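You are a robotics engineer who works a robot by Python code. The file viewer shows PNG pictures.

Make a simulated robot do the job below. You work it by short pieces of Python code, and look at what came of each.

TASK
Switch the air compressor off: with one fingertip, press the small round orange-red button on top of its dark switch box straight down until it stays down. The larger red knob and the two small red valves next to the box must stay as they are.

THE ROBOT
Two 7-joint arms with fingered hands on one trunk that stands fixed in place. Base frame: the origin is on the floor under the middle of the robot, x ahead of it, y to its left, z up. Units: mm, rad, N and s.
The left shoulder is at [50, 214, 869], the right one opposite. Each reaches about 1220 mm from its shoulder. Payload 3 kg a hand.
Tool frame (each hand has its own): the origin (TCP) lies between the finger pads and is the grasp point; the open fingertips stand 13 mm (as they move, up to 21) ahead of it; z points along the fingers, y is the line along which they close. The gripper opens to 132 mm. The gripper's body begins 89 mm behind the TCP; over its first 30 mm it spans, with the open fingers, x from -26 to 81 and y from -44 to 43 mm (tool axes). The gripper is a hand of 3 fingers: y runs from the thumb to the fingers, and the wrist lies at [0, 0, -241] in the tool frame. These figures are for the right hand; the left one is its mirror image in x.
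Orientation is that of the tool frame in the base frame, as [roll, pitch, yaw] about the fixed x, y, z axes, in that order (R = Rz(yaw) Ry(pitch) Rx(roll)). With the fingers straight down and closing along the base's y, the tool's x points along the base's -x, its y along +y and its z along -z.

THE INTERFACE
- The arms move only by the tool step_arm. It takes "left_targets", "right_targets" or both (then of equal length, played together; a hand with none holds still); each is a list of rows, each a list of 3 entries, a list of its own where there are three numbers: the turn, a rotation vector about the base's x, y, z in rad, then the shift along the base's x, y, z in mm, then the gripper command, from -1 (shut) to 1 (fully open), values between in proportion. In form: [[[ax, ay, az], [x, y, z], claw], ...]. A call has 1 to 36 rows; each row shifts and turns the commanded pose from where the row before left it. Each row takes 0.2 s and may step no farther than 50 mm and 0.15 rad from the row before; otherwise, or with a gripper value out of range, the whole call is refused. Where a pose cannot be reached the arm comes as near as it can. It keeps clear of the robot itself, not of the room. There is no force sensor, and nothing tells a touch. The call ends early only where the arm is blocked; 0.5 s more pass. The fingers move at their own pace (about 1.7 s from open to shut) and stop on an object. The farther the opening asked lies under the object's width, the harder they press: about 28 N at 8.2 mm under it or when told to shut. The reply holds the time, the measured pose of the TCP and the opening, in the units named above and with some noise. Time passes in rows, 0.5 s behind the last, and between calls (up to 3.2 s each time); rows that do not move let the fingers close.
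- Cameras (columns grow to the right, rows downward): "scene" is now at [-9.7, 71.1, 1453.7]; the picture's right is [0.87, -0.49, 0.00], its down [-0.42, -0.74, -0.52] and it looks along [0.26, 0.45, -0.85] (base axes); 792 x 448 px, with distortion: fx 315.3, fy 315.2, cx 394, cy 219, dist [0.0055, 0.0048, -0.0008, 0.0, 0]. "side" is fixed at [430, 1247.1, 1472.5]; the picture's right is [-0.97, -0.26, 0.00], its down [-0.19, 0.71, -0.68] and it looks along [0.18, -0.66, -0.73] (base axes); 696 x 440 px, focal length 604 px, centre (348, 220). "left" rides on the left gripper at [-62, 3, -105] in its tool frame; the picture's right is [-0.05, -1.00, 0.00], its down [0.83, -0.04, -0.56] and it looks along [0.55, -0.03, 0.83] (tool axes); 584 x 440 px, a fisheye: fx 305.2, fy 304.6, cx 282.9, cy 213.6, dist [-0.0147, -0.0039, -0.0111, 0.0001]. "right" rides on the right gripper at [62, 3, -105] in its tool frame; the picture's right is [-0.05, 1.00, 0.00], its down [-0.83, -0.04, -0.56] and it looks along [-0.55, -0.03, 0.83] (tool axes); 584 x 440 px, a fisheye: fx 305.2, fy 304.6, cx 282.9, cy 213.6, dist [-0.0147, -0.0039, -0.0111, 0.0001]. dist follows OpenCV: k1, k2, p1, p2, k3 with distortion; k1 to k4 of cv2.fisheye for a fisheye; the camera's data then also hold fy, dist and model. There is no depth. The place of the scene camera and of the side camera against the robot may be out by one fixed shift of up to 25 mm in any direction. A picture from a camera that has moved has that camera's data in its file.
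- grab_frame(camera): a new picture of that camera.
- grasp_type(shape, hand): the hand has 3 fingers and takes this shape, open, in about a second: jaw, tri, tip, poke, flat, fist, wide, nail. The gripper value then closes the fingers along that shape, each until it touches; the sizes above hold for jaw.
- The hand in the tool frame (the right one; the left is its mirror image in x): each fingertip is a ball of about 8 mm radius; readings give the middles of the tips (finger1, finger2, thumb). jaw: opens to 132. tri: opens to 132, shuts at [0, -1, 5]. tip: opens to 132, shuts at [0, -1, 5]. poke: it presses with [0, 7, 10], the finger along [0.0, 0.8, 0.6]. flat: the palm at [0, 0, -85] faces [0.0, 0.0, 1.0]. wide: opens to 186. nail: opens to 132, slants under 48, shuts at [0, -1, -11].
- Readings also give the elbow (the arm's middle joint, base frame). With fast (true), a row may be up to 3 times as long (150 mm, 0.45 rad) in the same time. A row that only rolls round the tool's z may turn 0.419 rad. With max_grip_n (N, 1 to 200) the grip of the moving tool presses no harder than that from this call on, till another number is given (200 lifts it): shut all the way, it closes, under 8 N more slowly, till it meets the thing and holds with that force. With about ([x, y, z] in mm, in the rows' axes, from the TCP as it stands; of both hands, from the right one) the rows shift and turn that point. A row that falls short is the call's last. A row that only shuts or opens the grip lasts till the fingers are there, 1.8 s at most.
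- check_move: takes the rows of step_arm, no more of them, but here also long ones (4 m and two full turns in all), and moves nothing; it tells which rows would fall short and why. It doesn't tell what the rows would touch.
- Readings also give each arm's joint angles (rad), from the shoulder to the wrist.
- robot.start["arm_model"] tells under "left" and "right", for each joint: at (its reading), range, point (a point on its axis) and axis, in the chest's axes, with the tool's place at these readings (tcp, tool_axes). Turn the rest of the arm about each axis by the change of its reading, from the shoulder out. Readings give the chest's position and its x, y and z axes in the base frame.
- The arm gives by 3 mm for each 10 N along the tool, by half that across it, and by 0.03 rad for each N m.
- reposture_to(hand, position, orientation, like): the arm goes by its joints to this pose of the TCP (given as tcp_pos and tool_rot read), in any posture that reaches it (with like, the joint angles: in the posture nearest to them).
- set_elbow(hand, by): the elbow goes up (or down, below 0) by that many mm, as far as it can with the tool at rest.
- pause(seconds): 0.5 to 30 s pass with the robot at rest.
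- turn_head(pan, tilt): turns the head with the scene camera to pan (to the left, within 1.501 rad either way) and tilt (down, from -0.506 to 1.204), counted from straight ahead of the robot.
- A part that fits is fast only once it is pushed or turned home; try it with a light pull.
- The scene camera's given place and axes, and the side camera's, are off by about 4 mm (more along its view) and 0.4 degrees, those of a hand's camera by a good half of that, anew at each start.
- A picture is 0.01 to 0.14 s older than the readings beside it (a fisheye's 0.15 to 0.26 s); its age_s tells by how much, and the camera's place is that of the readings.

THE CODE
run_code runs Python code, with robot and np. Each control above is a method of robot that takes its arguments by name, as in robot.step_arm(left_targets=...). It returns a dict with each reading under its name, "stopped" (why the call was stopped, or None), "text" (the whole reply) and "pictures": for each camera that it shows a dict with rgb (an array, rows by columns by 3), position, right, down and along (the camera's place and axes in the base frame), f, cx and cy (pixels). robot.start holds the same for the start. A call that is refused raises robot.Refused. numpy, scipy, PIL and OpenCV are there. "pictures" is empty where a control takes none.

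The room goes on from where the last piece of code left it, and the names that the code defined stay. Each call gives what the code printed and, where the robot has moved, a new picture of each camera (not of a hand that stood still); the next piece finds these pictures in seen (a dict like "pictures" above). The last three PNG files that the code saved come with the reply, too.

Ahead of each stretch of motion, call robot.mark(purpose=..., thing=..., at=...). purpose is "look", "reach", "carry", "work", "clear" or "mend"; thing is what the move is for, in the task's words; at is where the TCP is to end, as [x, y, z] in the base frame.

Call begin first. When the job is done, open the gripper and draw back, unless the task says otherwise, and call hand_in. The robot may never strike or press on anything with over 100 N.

Request:
begin()

```text
The code runs in /workdir/runs/start0.
time: 0.0
left_tcp_pos: [409.0, 705.7, 748.0]
left_tool_rot: [3.141, 0.0, -2.42]
left_grip_width: 131.8
left_shape: jaw
left_fingertips: [[-11.9, 75.2, 5.2], [11.4, 73.9, 5.3], [-0.4, -75.0, 3.3]]
left_joint angles: [0.974, 0.288, -0.037, 0.374, 0.068, 0.262, 1.325]
left_elbow: [316.9, 576.4, 1229.4]
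right_tcp_pos: [675.5, 194.4, 779.5]
right_tool_rot: [3.141, 0.001, -2.421]
right_grip_width: 131.7
right_shape: jaw
right_fingertips: [[12.3, 73.6, 4.6], [-11.4, 74.0, 4.3], [0.3, -75.2, 4.2]]
right_joint angles: [-0.49, 0.398, -0.063, 0.157, 0.049, 0.438, -1.696]
right_elbow: [487.4, 66.9, 1174.6]
chest position: [0.3, -0.8, 954.1]
chest axes: [[1.0, 0.0, 0.0], [0.0, 1.0, 0.0], [0.0, 0.0, 1.0]]
head pan, tilt: [1.056, 1.025]
at 0 s; pictures: scene, right, left, side
```

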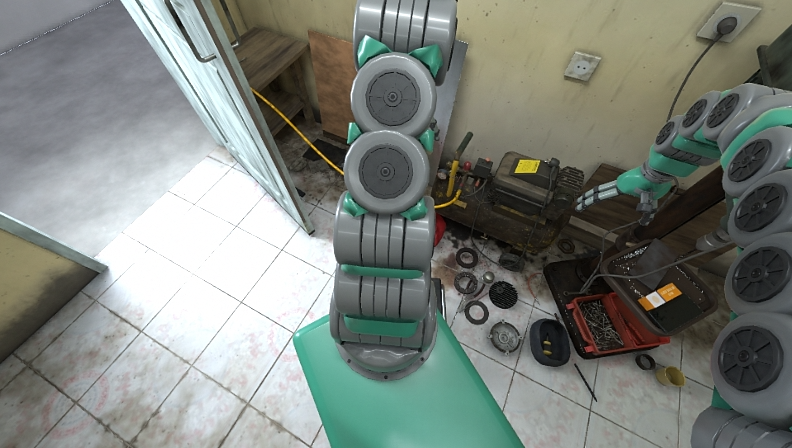

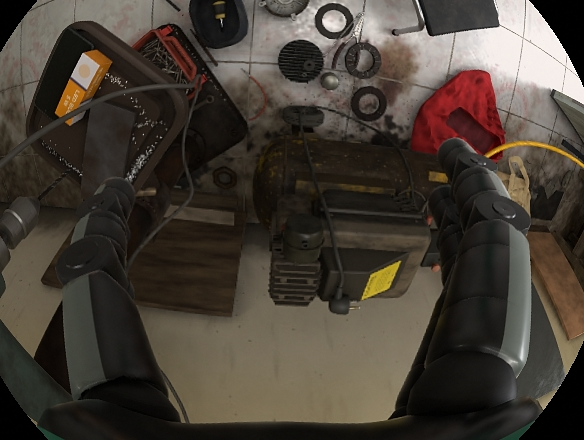

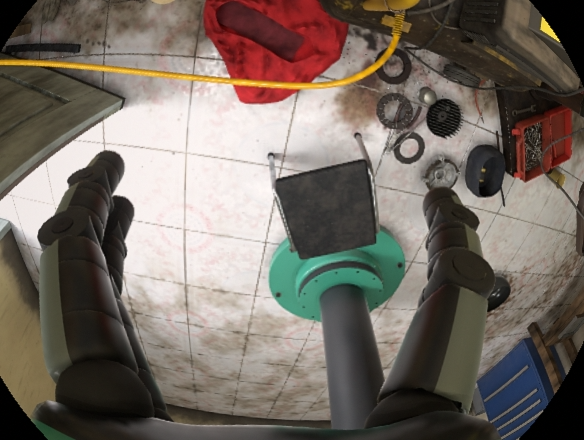

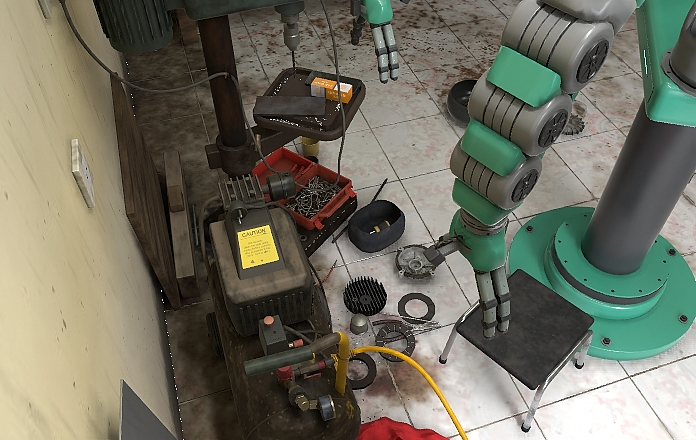

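```python
import cv2, json
from PIL import Image
P=robot.start['pictures']
for k,v in P.items():
    print(k,{a:b for a,b in v.items() if a!='rgb'})
def crop(p,box,s,name):
    im=Image.fromarray(np.asarray(p['rgb']).astype(np.uint8)).crop(box)
    im=im.resize((im.width*s,im.height*s),Image.BICUBIC); im.save(name)
crop(P['side'],(220,270,380,430),6,'a.png')
crop(P['scene'],(430,120,550,220),8,'b.png')
crop(P['right'],(380,160,500,300),7,'c.png')
print(robot.start['arm_model'])
print(robot.start.keys())
```

```text
scene {'position': array([  -9.7,   71.1, 1453.7]), 'right': array([ 0.8705, -0.4922,  0.    ]), 'down': array([-0.4205, -0.7436, -0.5198]), 'along': array([ 0.2559,  0.4525, -0.8543]), 'f': 315.3, 'cx': 394.0, 'cy': 219.0, 'fy': 315.2, 'dist': array([ 0.0055,  0.0048, -0.0008,  0.    ,  0.    ]), 'model': 'radial', 'age_s': 0.094}
right {'position': array([625.6, 156.8, 885.9]), 'right': array([-0.6198,  0.7848,  0.    ]), 'down': array([0.652 , 0.5149, 0.5566]), 'along': array([ 0.4368,  0.3449, -0.8308]), 'f': 305.2, 'cx': 282.9, 'cy': 213.6, 'fy': 304.6, 'dist': array([-0.0147, -0.0039, -0.0111,  0.0001]), 'model': 'fisheye', 'age_s': 0.175}
left {'position': array([452.9, 749.3, 854.5]), 'right': array([ 6.985e-01, -7.156e-01, -7.000e-04]), 'down': array([-0.5947, -0.581 ,  0.5557]), 'along': array([-0.3981, -0.3878, -0.8314]), 'f': 305.2, 'cx': 282.9, 'cy': 213.6, 'fy': 304.6, 'dist': array([-0.0147, -0.0039, -0.0111,  0.0001]), 'model': 'fisheye', 'age_s': 0.171}
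side {'position': array([ 430. , 1247.1, 1472.5]), 'right': array([-0.9658, -0.2593,  0.    ]), 'down': array([-0.1904,  0.709 , -0.679 ]), 'along': array([ 0.1761, -0.6557, -0.7342]), 'f': 604.4, 'cx': 348.0, 'cy': 220.0, 'age_s': 0.11}
{'left': {'at': [0.97477, 0.28833, -0.03665, 0.37298, 0.06737, 0.26162, 1.32523], 'range': [[-2.46091, 2.46091], [-0.41888, 0.64577], [-0.62832, 0.62832], [-0.29671, 0.64577], [-2.86234, 2.86234], [-0.68068, 0.68068], [-3.00197, 3.00197]], 'point': [[50.0, 213.7, -85.0], [85.3, 265.8, 136.1], [152.3, 359.6, 234.4], [320.3, 576.6, 274.5], [350.7, 620.6, 220.9], [409.6, 705.9, 35.7], [409.6, 705.9, -24.3]], 'axis': [[0.0, 0.0, 1.0], [-2.4827, 1.6841, 0.0], [-0.7284, -1.0737, 1.5221], [-3.176, 2.4242, 0.1902], [-0.4014, -0.5815, 0.7076], [-2.4689, 1.7043, -0.0001], [0.0001, 0.0003, 1.0]], 'slides': [False, False, False, False, False, False, False], 'tcp': [409.6, 705.8, -205.6], 'tool_axes': [[-0.7511, -0.6602, 0.0003], [-0.6602, 0.7511, -0.0001], [-0.0001, -0.0003, -1.0]]}, 'right': {'at': [-0.49079, 0.39759, -0.06301, 0.1576, 0.04817, 0.4386, -1.69594], 'range': [[-2.46091, 2.46091], [-0.41888, 0.64577], [-0.62832, 0.62832], [-0.29671, 0.64577], [-2.86234, 2.86234], [-0.68068, 0.68068], [-3.00197, 3.00197]], 'point': [[50.0, -213.8, -85.0], [123.6, -174.4, 122.9], [245.4, -103.9, 178.7], [486.9, 66.5, 220.0], [547.5, 107.6, 200.8], [674.8, 193.9, 67.3], [674.8, 194.0, 7.3]], 'axis': [[0.0, 0.0, -1.0], [-1.4141, 2.6458, 0.0], [0.6507, 0.3478, -1.8589], [-2.2826, 3.2795, -0.1854], [0.8009, 0.5431, -0.2522], [-1.6838, 2.4829, 0.0005], [0.0, 0.0002, -1.0]], 'slides': [False, False, False, False, False, False, False], 'tcp': [674.8, 194.0, -174.0], 'tool_axes': [[-0.7511, -0.6602, -0.0001], [-0.6602, 0.7511, 0.0002], [0.0, 0.0002, -1.0]]}}
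dict_keys(['stopped', 'text', 'time', 'left_tcp_pos', 'left_tool_rot', 'left_grip_width', 'left_shape', 'left_fingertips', 'left_joint angles', 'left_elbow', 'right_tcp_pos', 'right_tool_rot', 'right_grip_width', 'right_shape', 'right_fingertips', 'right_joint angles', 'right_elbow', 'chest position', 'chest axes', 'head pan, tilt', 'pictures', 'arm_model'])
at 0 s; pictures: a.png, b.png, c.png
```

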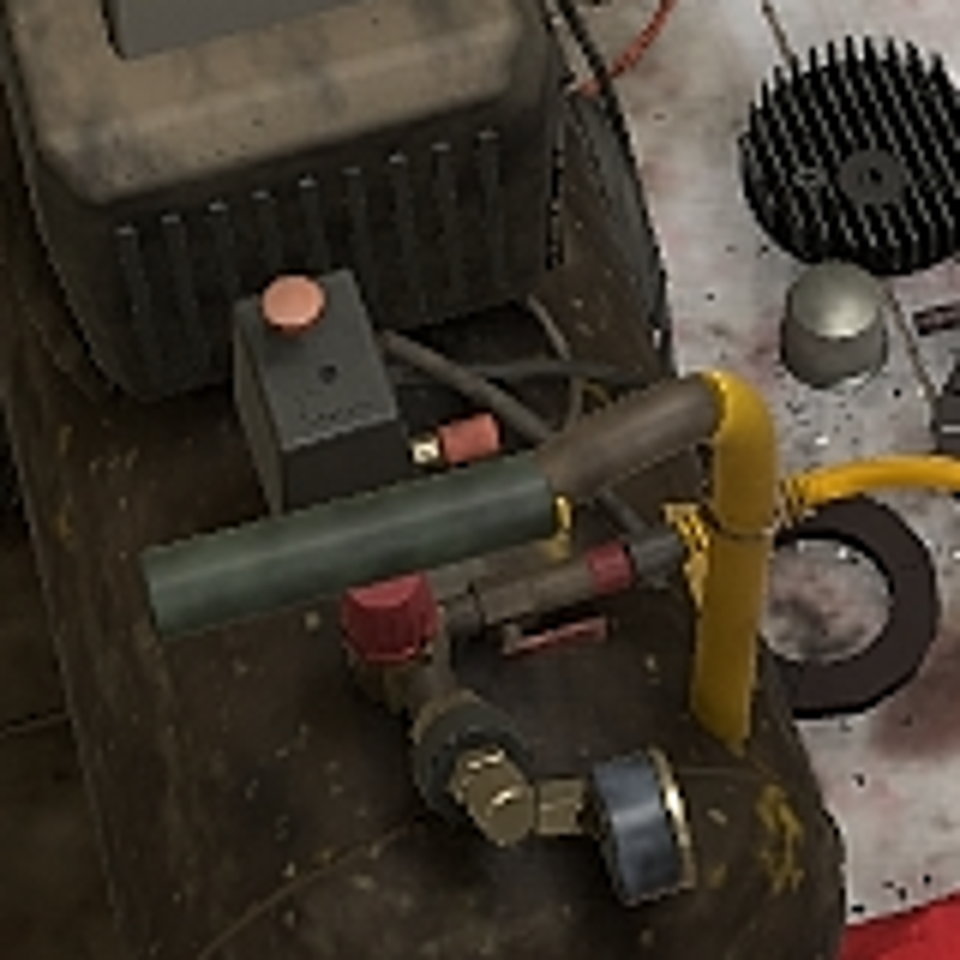

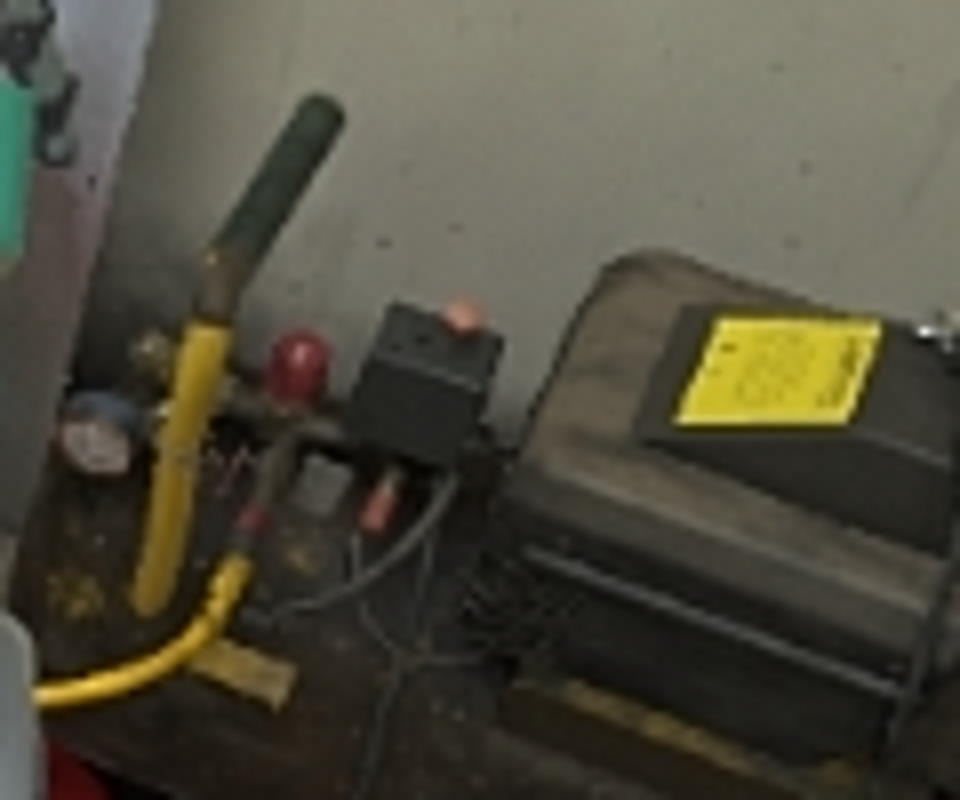

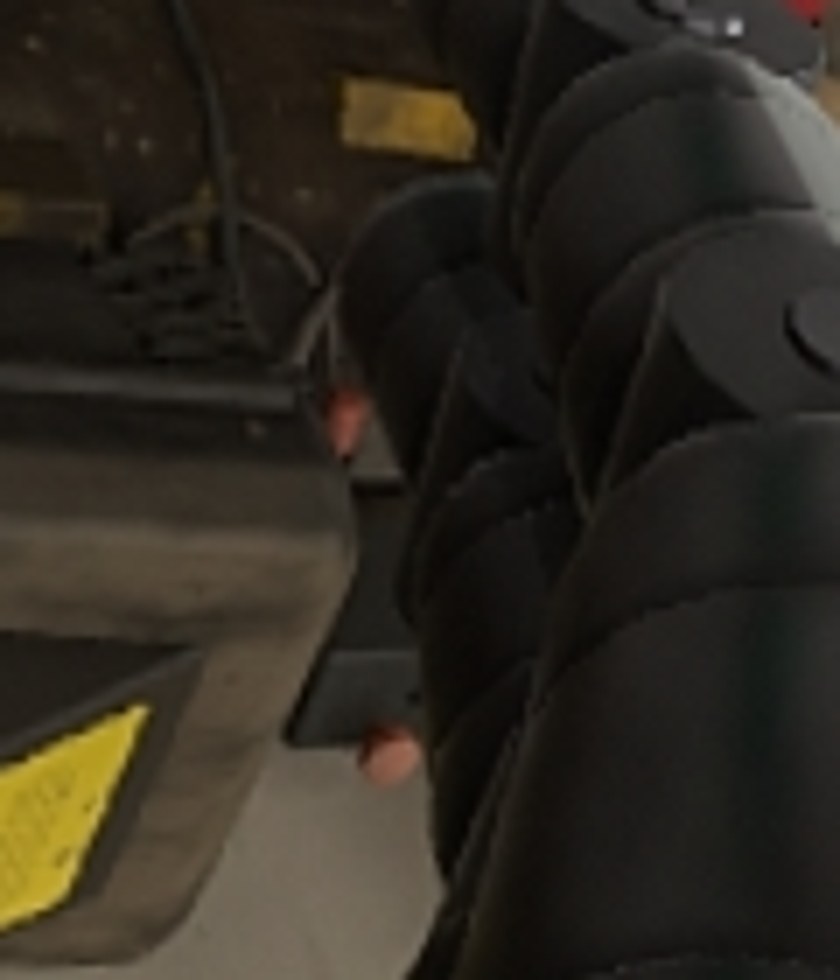

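```python
def ray(p,uv):
    K=np.array([[p['f'],0,p['cx']],[0,p.get('fy',p['f']),p['cy']],[0,0,1.]])
    pt=np.array([[uv]],float)
    if p.get('model')=='fisheye':
        n=cv2.fisheye.undistortPoints(pt,K,np.asarray(p['dist'],float))[0,0]
    elif p.get('model')=='radial':
        n=cv2.undistortPoints(pt,K,np.asarray(p['dist'],float))[0,0]
    else:
        n=np.array([(uv[0]-p['cx'])/p['f'],(uv[1]-p['cy'])/p['f']])
    d=n[0]*p['right']+n[1]*p['down']+p['along']
    return np.array(p['position'],float),d/np.linalg.norm(d)
def proj(p,X):
    K=np.array([[p['f'],0,p['cx']],[0,p.get('fy',p['f']),p['cy']],[0,0,1.]])
    d=np.asarray(X,float)-p['position']
    c=np.array([d@p['right'],d@p['down'],d@p['along']])
    if p.get('model')=='fisheye':
        return cv2.fisheye.projectPoints(c.reshape(1,1,3),np.zeros(3),np.zeros(3),K,np.asarray(p['dist'],float))[0][0,0]
    dist=np.asarray(p.get('dist',np.zeros(5)),float)
    return cv2.projectPoints(c.reshape(1,1,3),np.zeros(3),np.zeros(3),K,dist)[0][0,0]
def tri(rays):
    A=np.zeros((3,3));b=np.zeros(3)
    for o,d in rays:
        M=np.eye(3)-np.outer(d,d);A+=M;b+=M@o
    X=np.linalg.solve(A,b)
    return X,[round(float(np.linalg.norm(np.cross(X-o,d))),1) for o,d in rays]
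sd=lambda x,y:ray(P['side'],(220+x/6-.5,270+y/6-.5))
sc=lambda x,y:ray(P['scene'],(430+x/8-.5,120+y/8-.5))
rt=lambda x,y:ray(P['right'],(380+x/7-.5,160+y/7-.5))
np.set_printoptions(precision=1,suppress=True)
print('button',tri([sd(293,298),sc(464,314),rt(391,760)]))
print('button',tri([sd(293,298),sc(464,314)]))
print('button',tri([sd(293,298),rt(391,760)]))
print('button',tri([sc(464,314),rt(391,760)]))
print('handle end',tri([sd(150,595),sc(325,105)]))
print('handle grip start',tri([sd(548,495),sc(232,258)]))
print('handle bend',tri([sd(735,400),sc(207,335)]))
print('knob',tri([sd(388,590),sc(300,350)]))
print('valve',tri([sd(470,438),sc(377,510),rt(347,420)]))
print('box c1',tri([sd(283,450),sc(392,303)]))
print('box c2',tri([sd(398,418),sc(370,352)]))
print('box c3',tri([sd(350,270),sc(483,388)]))
print('box c4',tri([sd(236,300),sc(503,338)]))
for n,a,b in [('label1',(242.5,270),(430+720/8,120+318/8)),('label2',(279,260),(430+678/8,120+422/8))]:
    print(n,tri([ray(P['side'],a),ray(P['scene'],b)]))
print('motor corner',tri([sd(90,185),sc(630,262)]))
print('motor corner',tri([sd(520,70),sc(520,470)]))
```

```text
button (array([751.7, 651.6, 480.7]), [3.2, 4.6, 2.0])
button (array([753.5, 650.9, 478.1]), [3.6, 3.6])
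button (array([750.1, 654.2, 480.2]), [0.7, 0.7])
button (array([748.2, 643.5, 489.6]), [0.5, 0.5])
handle end (array([749. , 779.5, 514.7]), [6.0, 6.0])
handle grip start (array([646. , 717. , 513.3]), [5.6, 5.6])
handle bend (array([599.4, 675.9, 522.4]), [6.0, 6.0])
knob (array([706.8, 710.7, 416.9]), [5.6, 5.6])
valve (array([705.8, 627.6, 377.5]), [3.7, 5.9, 3.4])
box c1 (array([745.2, 690.9, 452.6]), [3.9, 3.9])
box c2 (array([713.9, 669.6, 452.4]), [4.6, 4.6])
box c3 (array([747.9, 620.4, 454.2]), [4.8, 4.8])
box c4 (array([779.5, 642. , 454. ]), [3.8, 3.8])
label1 (array([838.6, 567.4, 504.5]), [5.7, 5.7])
label2 (array([774.7, 525.4, 506.9]), [5.6, 5.6])
motor corner (array([834.5, 630.3, 489.3]), [8.3, 8.3])
motor corner (array([706.9, 551.6, 488.6]), [3.0, 3.0])
at 0 s; pictures: none, as the robot has not moved
```

```python
robot.mark(purpose="reach",thing="orange-red button on the compressor's switch box",at=[751,652,560])
r=robot.grasp_type(shape="poke",hand="left")
print(r['text'])
```

```text
time: 1.6
left_tcp_pos: [408.9, 705.7, 748.0]
left_tool_rot: [3.141, 0.0, -2.42]
left_grip_width: 0.0
left_shape: poke
left_fingertips: [[-12.0, 14.5, -19.3], [12.3, 14.3, -19.2], [-0.3, 28.4, -14.1]]
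left_joint angles: [0.974, 0.288, -0.037, 0.374, 0.068, 0.262, 1.325]
left_elbow: [316.9, 576.4, 1229.4]
right_tcp_pos: [675.5, 194.4, 779.6]
right_tool_rot: [3.141, 0.001, -2.421]
right_grip_width: 131.7
right_shape: jaw
right_fingertips: [[12.3, 73.6, 4.6], [-11.4, 74.0, 4.3], [0.3, -75.2, 4.2]]
right_joint angles: [-0.49, 0.398, -0.063, 0.157, 0.049, 0.438, -1.696]
right_elbow: [487.4, 66.9, 1174.6]
chest position: [0.3, -0.8, 954.1]
chest axes: [[1.0, 0.0, 0.0], [0.0, 1.0, 0.0], [0.0, 0.0, 1.0]]
head pan, tilt: [1.056, 1.025]
at 2 s; pictures: scene, left, side
```

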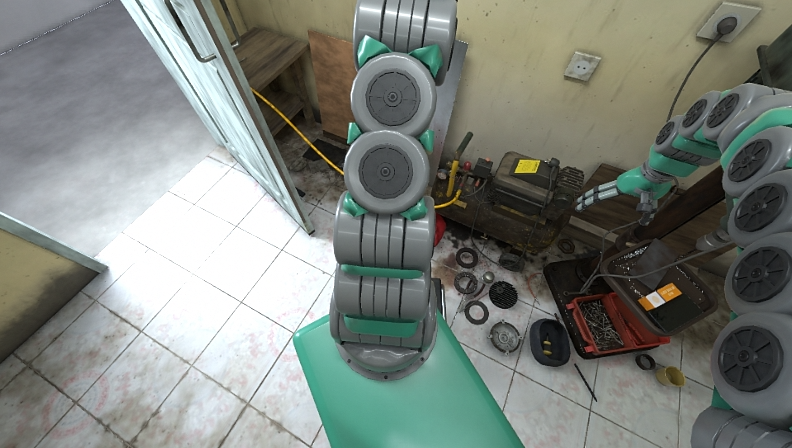

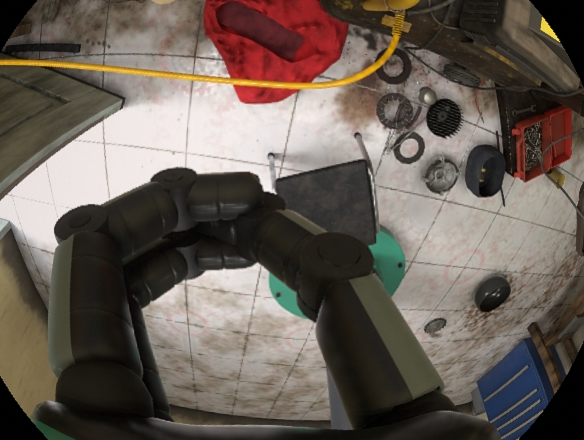

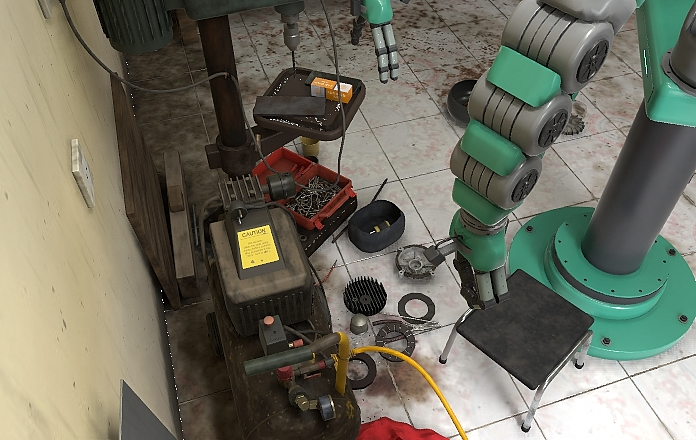

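```python
from scipy.spatial.transform import Rotation as Ro
g=robot.grab_frame(camera='left')
print(g['text']); print(g.keys())
def Rt(rr,h='left'): return Ro.from_euler('xyz',rr[h+'_tool_rot']).as_matrix()
p=g['pictures']['left']
R=Rt(r);T=np.array(r['left_tcp_pos'])
im=Image.fromarray(p['rgb'].astype(np.uint8))
a=np.asarray(im).astype(float); a=(255*(a/255)**0.55).astype(np.uint8)
s=3
a=cv2.resize(a,None,fx=s,fy=s,interpolation=cv2.INTER_CUBIC)
for q,c in [([0,7,10],(255,0,0)),([0,0.6,5.2],(255,255,0)),([-0.3,28.4,-14.1],(0,255,0)),([-12,14.5,-19.3],(0,0,255)),([12.3,14.3,-19.2],(0,255,255))]:
    uv=proj(p,T+R@np.array(q)); print(q,uv)
    cv2.circle(a,tuple(int((x+.5)*s) for x in uv),5,c,-1)
Image.fromarray(a[400:1320,100:1400]).save('a.png')
crop(seen['side'],(420,200,540,330),7,'b.png')
```

```text
taken
dict_keys(['stopped', 'text', 'taken', 'pictures'])
[0, 7, 10] [268.  182.2]
[0, 0.6, 5.2] [282.8 188.3]
[-0.3, 28.4, -14.1] [207.6 210. ]
[-12, 14.5, -19.3] [242.5 190.7]
[12.3, 14.3, -19.2] [244.6 247. ]
at 2 s; pictures: a.png, b.png
```

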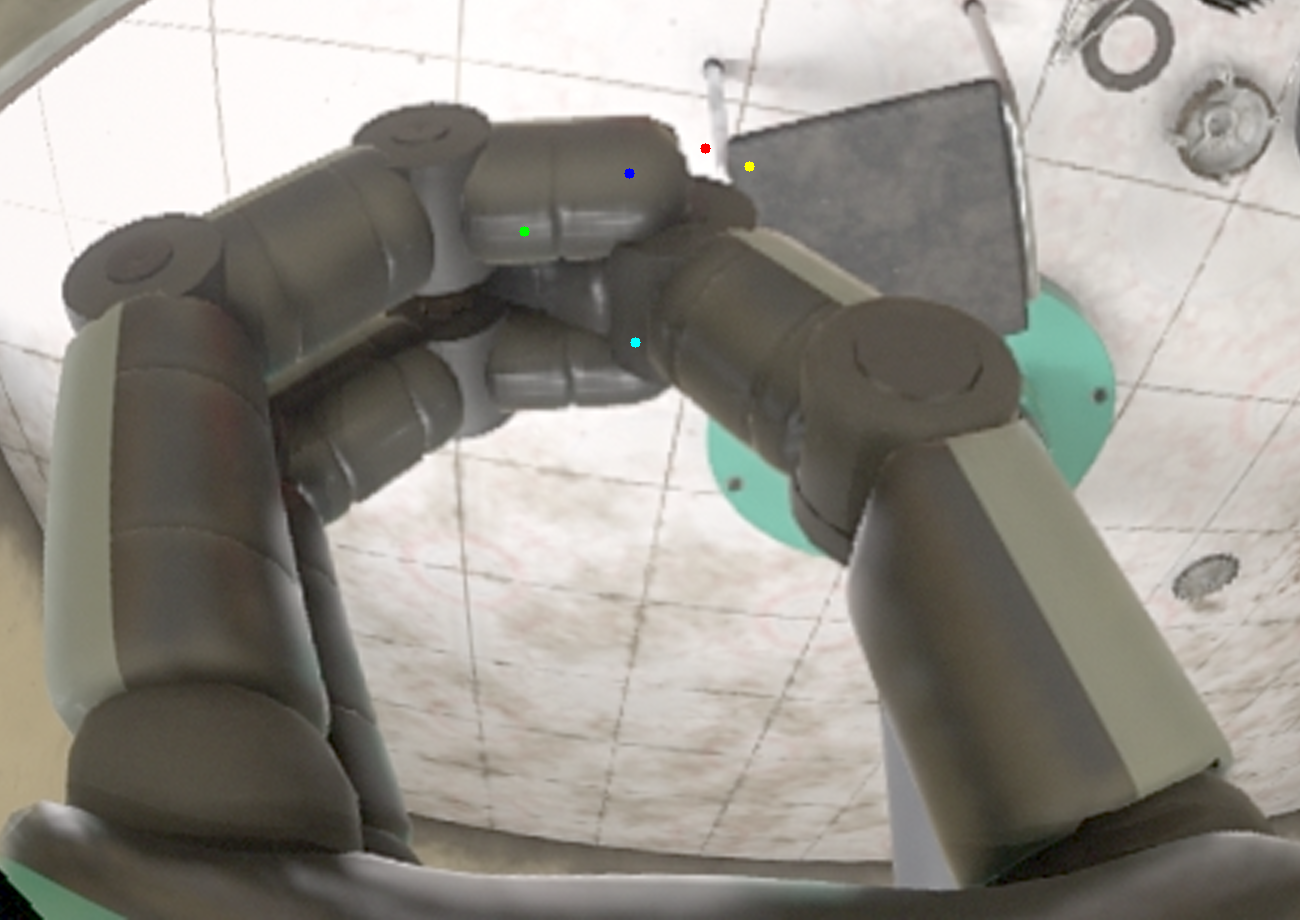

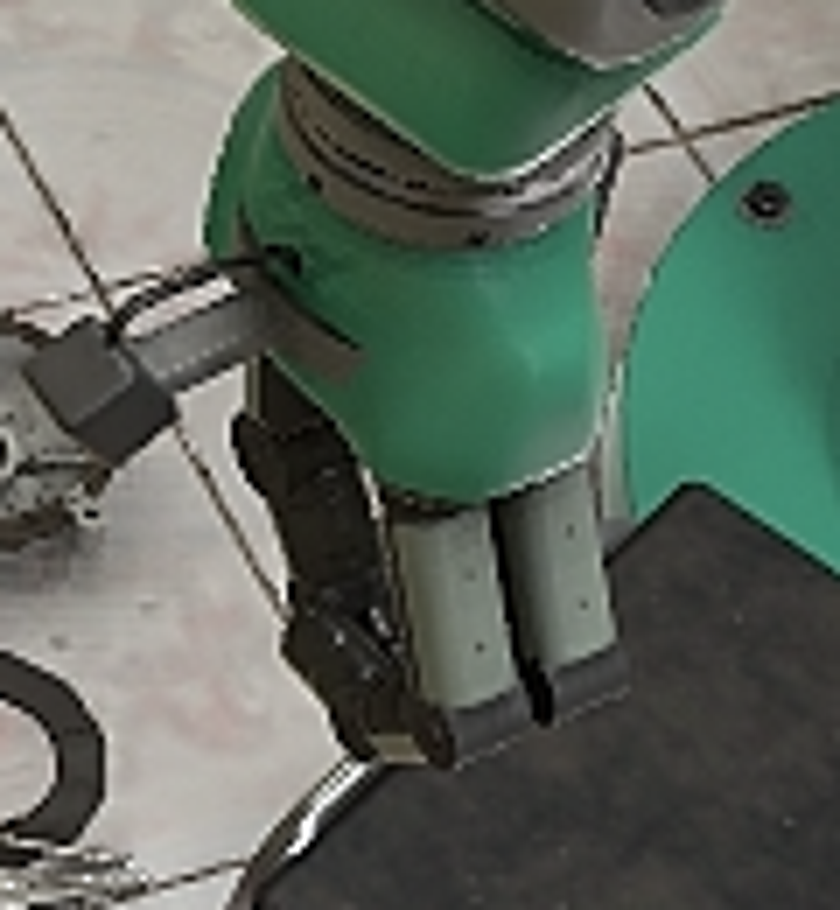

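```python
S=seen
print('socket',tri([ray(S['side'],(84,172)),ray(S['scene'],(582,66))]))
print('sheet corner',tri([ray(S['side'],(122,380)),ray(S['scene'],(468,43))]))
def path(p0,p1,n,claw,ctrl=None,rot=np.zeros(3)):
    p0=np.array(p0,float);p1=np.array(p1,float)
    t=np.linspace(0,1,n+1); s=t*t*(3-2*t)
    c=(p0+p1)/2 if ctrl is None else np.array(ctrl,float)
    pts=[(1-u)**2*p0+2*u*(1-u)*c+u*u*p1 for u in s]
    return [[(np.array(rot)*(s[i+1]-s[i])).tolist(),(pts[i+1]-pts[i]).tolist(),claw] for i in range(n)]
cur=np.array(r['left_tcp_pos'])
rows=path(cur,[728,657,590],14,1,ctrl=[640,670,720])
print([round(float(np.linalg.norm(x[1])),1) for x in rows])
c=robot.check_move(left_targets=rows+[[[0,0,0],[23,-5,-60],1],[[0,0,0],[0,0,-60],1]])
print(c['text'])
```

```text
socket (array([1053.1,  640.5,  789.1]), [5.7, 5.7])
sheet corner (array([806. , 962.5, 780.6]), [6.9, 6.9])
[6.8, 18.9, 28.1, 34.6, 38.3, 39.7, 39.2, 37.3, 34.3, 30.4, 25.6, 19.8, 12.9, 4.6]
left hand would fall short: row 13, 14, 15, 16 (row 13: joint 2 at its end (1 is at the shoulder); short by 9.0 mm and 0.0 rad; no clear posture reaches the last pose from here; it does with the tool turned by [0.175, -0.192, 0.0] rad about the base axes)
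left fingertips at the last pose, as now bent (base frame): [[751.0, 672.0, 489.0], [733.0, 656.0, 489.0], [733.0, 673.0, 484.0]]
at 2 s; pictures: scene, side
```

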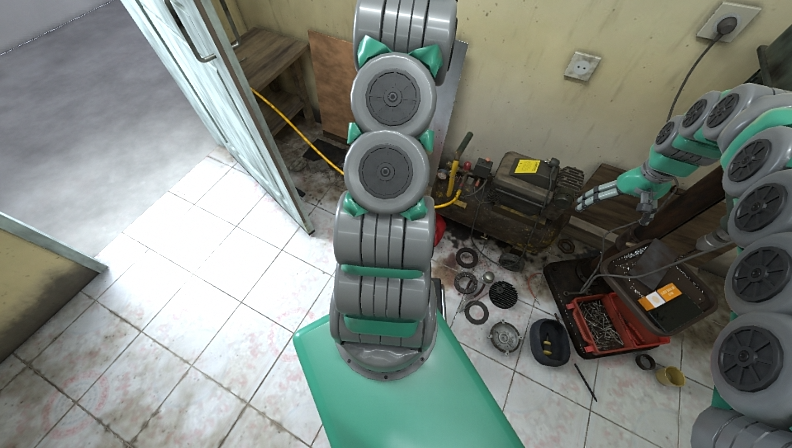

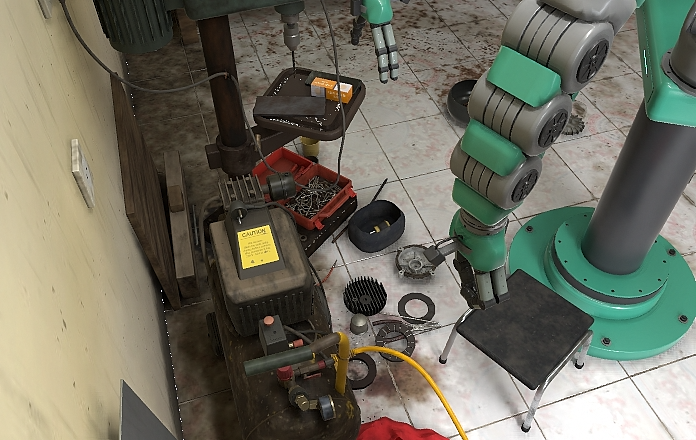

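```python
R0=Rt(r)
def Rgoal(yaw_deg,lean_deg):
    Ry=Ro.from_rotvec([0,0,np.radians(yaw_deg)]).as_matrix()@R0
    return Ry@Ro.from_rotvec([np.radians(lean_deg),0,0]).as_matrix()
np.set_printoptions(precision=2,suppress=True)
for yaw in (50,60,70,80):
  for lean in (17,20,24):
    Rg=Rgoal(yaw,lean)
    rv=Ro.from_matrix(Rg@R0.T).as_rotvec()
    rows=path(cur,[728,657,590],15,1,ctrl=[640,670,720],rot=rv)
    c=robot.check_move(left_targets=rows+[[[0,0,0],[23,-5,-60],1],[[0,0,0],[0,0,-40],1],[[0,0,0],[0,0,-30],1]])
    print(yaw,lean,Rg[:,2],Rg.T@[0,0,-1],c['text'].split('\n')[0])
```

```text
50 17 [ 0.29  0.01 -0.96] [0.   0.29 0.96] every row is in reach
50 20 [ 0.34  0.01 -0.94] [0.   0.34 0.94] every row is in reach
50 24 [ 0.41  0.01 -0.91] [0.   0.41 0.91] every row is in reach
60 17 [ 0.29  0.06 -0.96] [0.   0.29 0.96] every row is in reach
60 20 [ 0.33  0.07 -0.94] [0.   0.34 0.94] every row is in reach
60 24 [ 0.4   0.08 -0.91] [0.   0.41 0.91] every row is in reach
70 17 [ 0.27  0.11 -0.96] [0.   0.29 0.96] every row is in reach
70 20 [ 0.32  0.12 -0.94] [0.   0.34 0.94] every row is in reach
70 24 [ 0.38  0.15 -0.91] [0.   0.41 0.91] every row is in reach
80 17 [ 0.25  0.15 -0.96] [0.   0.29 0.96] every row is in reach
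80 20 [ 0.29  0.18 -0.94] [0.   0.34 0.94] every row is in reach
80 24 [ 0.35  0.21 -0.91] [0.   0.41 0.91] every row is in reach
at 2 s; pictures: scene, side
```

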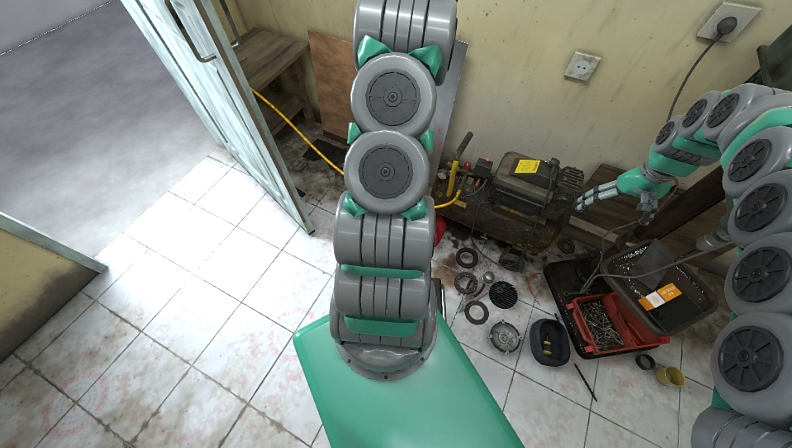

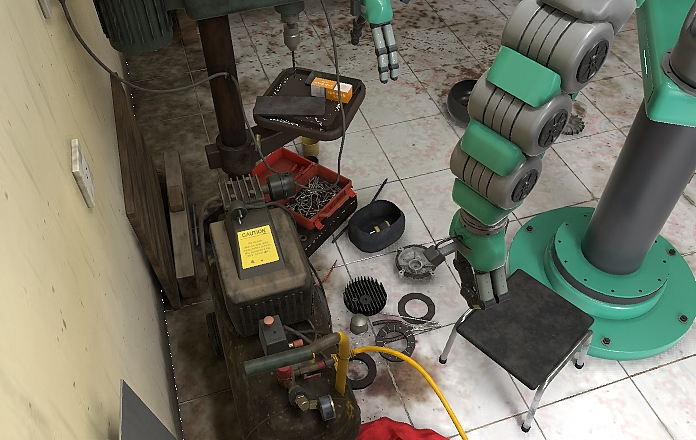

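```python
Rg=Rgoal(60,19)
rv=Ro.from_matrix(Rg@R0.T).as_rotvec()
goal1=np.array([731,655,585.])
rows=path(cur,goal1,15,1,ctrl=[640,670,720],rot=rv)
print(max(np.linalg.norm(x[0]) for x in rows),max(np.linalg.norm(x[1]) for x in rows))
robot.mark(purpose="reach",thing="orange-red button on the compressor's switch box",at=goal1.tolist())
r1=robot.step_arm(left_targets=rows)
print(r1['text'])
```

```text
0.1092150244051263 37.40941701268128
time: 5.1
left_tcp_pos: [731.7, 654.8, 585.7]
left_tool_rot: [-2.814, 0.001, -1.379]
left_grip_width: 0.0
left_shape: poke
left_fingertips: [[-12.6, 15.2, -20.7], [12.0, 15.7, -20.6], [0.4, 27.7, -17.7]]
left_joint angles: [0.661, 0.492, -0.024, 0.185, 0.23, 0.211, 2.555]
left_elbow: [487.4, 533.7, 1022.1]
right_tcp_pos: [675.5, 194.4, 779.5]
right_tool_rot: [3.141, 0.001, -2.421]
right_grip_width: 131.7
right_shape: jaw
right_fingertips: [[12.3, 73.6, 4.6], [-11.4, 74.0, 4.3], [0.3, -75.2, 4.2]]
right_joint angles: [-0.49, 0.398, -0.063, 0.157, 0.049, 0.438, -1.696]
right_elbow: [487.4, 66.9, 1174.6]
left joints allow a turn about the tool's z of: [5.934, -0.524]
chest position: [0.3, -0.8, 954.1]
chest axes: [[1.0, 0.0, 0.0], [0.0, 1.0, 0.0], [0.0, 0.0, 1.0]]
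head pan, tilt: [1.056, 1.025]
at 5 s; pictures: scene, left, side
```

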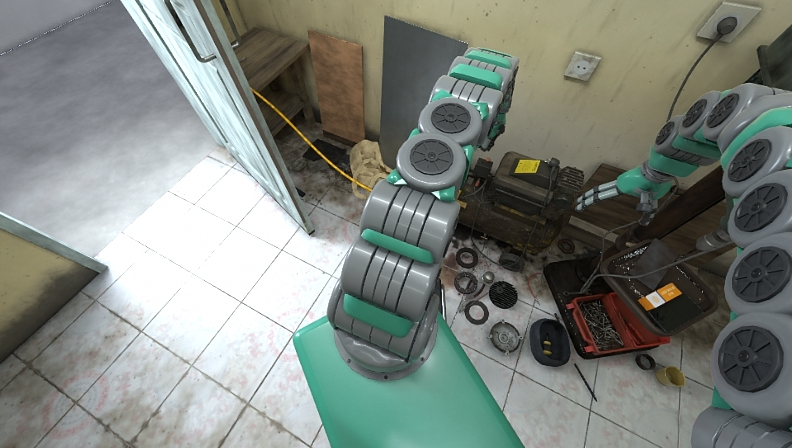

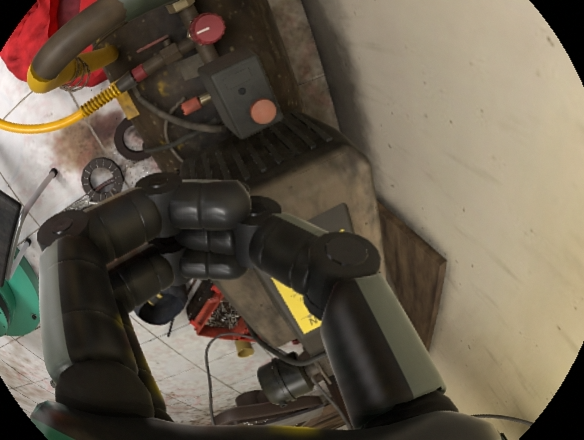

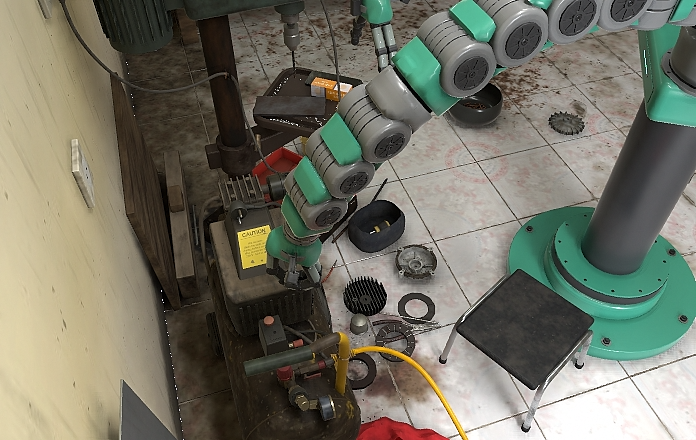

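```python
L1=seen['left']; S1=dict(seen)
def bright(p,box,s,name,g=0.6,marks=()):
    a=np.asarray(p['rgb']).astype(float)[box[1]:box[3],box[0]:box[2]]
    a=(255*(a/255)**g).astype(np.uint8)
    a=cv2.resize(a,None,fx=s,fy=s,interpolation=cv2.INTER_CUBIC)
    for X,c in marks:
        uv=proj(p,X)
        cv2.circle(a,(int((uv[0]-box[0]+.5)*s),int((uv[1]-box[1]+.5)*s)),4,c,-1)
    Image.fromarray(a).save(name)
R1=Rt(r1);T1=np.array(r1['left_tcp_pos'])
bright(L1,(30,150,450,440),3,'a.png',marks=[(T1+R1@np.array(q),(255,0,0)) for q in r1['left_fingertips']])
bright(L1,(170,10,330,170),6,'b.png',g=0.8,marks=[([751,652,480],(0,255,0))])
print({k:v for k,v in L1.items() if k!='rgb'})
```

```text
{'position': array([683. , 708.7, 685.2]), 'right': array([0.92, 0.23, 0.32]), 'down': array([ 0.02, -0.84,  0.54]), 'along': array([ 0.4 , -0.49, -0.78]), 'f': 305.2, 'cx': 282.9, 'cy': 213.6, 'fy': 304.6, 'dist': array([-0.01, -0.  , -0.01,  0.  ]), 'model': 'fisheye', 'age_s': 0.181}
at 5 s; pictures: a.png, b.png
```

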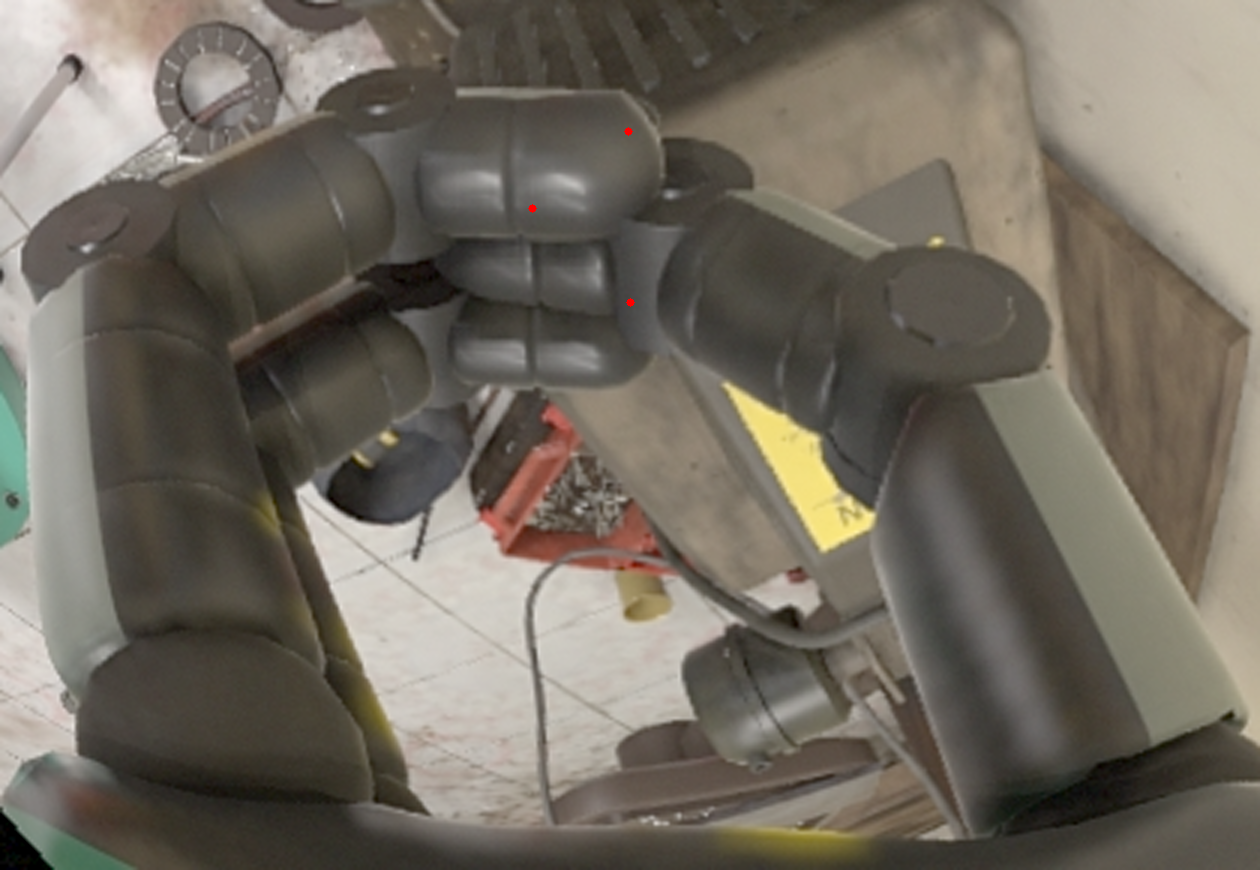

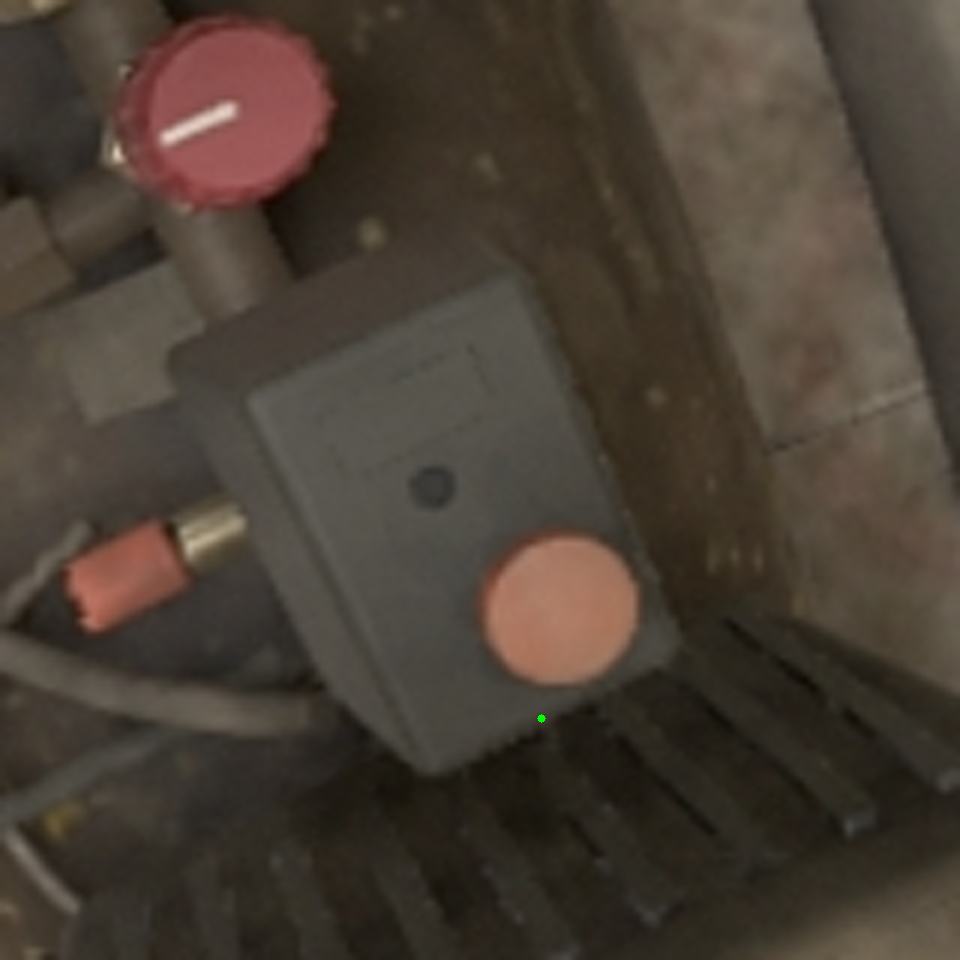

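```python
lf=lambda x,y:ray(L1,(170+x/6-.5,10+y/6-.5))
print('button L+R',tri([lf(562,609),rt(391,760)]))
print('button L+side',tri([lf(562,609),sd(293,298)]))
print('button L+scene',tri([lf(562,609),sc(464,314)]))
print('valve L+R',tri([lf(128,578),rt(347,420)]))
robot.mark(purpose="mend",thing="thumb caught between the fingers; free one fingertip for the button",at=goal1.tolist())
r2=robot.grasp_type(shape="flat",hand="left")
print(r2['text'])
```

```text
button L+R (array([753.19, 664.3 , 472.16]), [0.0, 0.0])
button L+side (array([740.03, 672.35, 510.62]), [0.4, 0.4])
button L+scene (array([760.97, 659.66, 465.56]), [6.1, 6.1])
valve L+R (array([707.05, 639.56, 369.14]), [1.2, 1.2])
time: 6.0
left_tcp_pos: [731.3, 655.1, 585.8]
left_tool_rot: [-2.812, 0.001, -1.379]
left_grip_width: 126.2
left_shape: flat
left_fingertips: [[-12.2, 12.4, 13.9], [12.5, 12.1, 14.5], [0.1, 19.6, 2.8]]
left_joint angles: [0.661, 0.492, -0.024, 0.187, 0.232, 0.209, 2.553]
left_elbow: [486.4, 533.2, 1019.7]
right_tcp_pos: [675.5, 194.4, 779.6]
right_tool_rot: [3.141, 0.001, -2.421]
right_grip_width: 131.7
right_shape: jaw
right_fingertips: [[12.3, 73.6, 4.6], [-11.4, 74.0, 4.3], [0.3, -75.2, 4.2]]
right_joint angles: [-0.49, 0.398, -0.063, 0.157, 0.049, 0.438, -1.696]
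right_elbow: [487.4, 66.9, 1174.6]
chest position: [0.3, -0.8, 954.1]
chest axes: [[1.0, 0.0, 0.0], [0.0, 1.0, 0.0], [0.0, 0.0, 1.0]]
head pan, tilt: [1.056, 1.025]
at 6 s; pictures: scene, left, side
```

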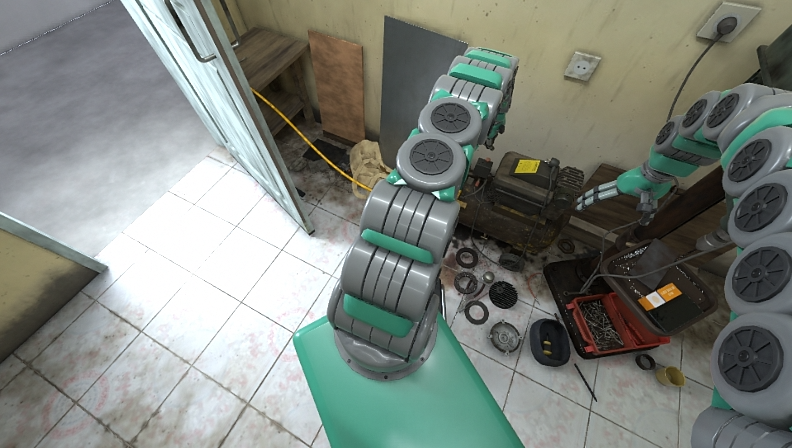

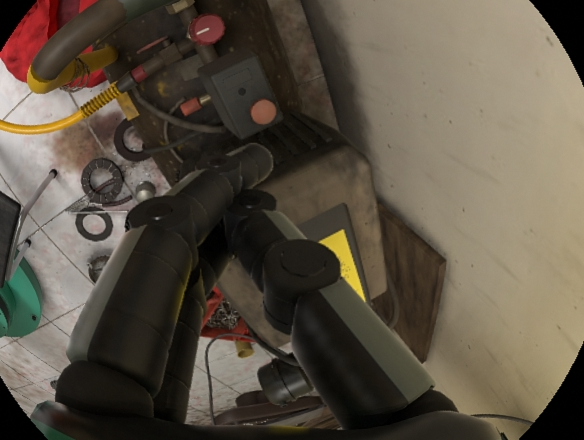

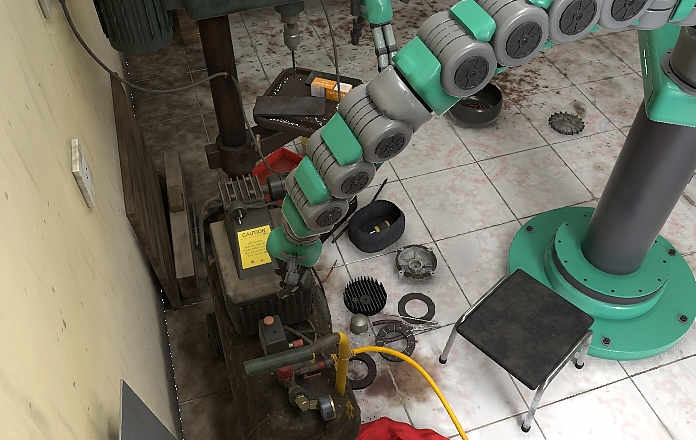

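```python
g=robot.grab_frame(camera='left'); L2=g['pictures']['left']
R2=Rt(r2);T2=np.array(r2['left_tcp_pos'])
bright(L2,(50,120,450,440),3,'a.png',g=0.5,marks=[(T2+R2@np.array(q),(255,0,0)) for q in r2['left_fingertips']])
bright(seen['side'],(240,220,350,350),8,'b.png',g=0.6)
bright(seen['scene'],(460,90,530,180),10,'c.png',g=0.6)
```

```text
at 6 s; pictures: a.png, b.png, c.png
```

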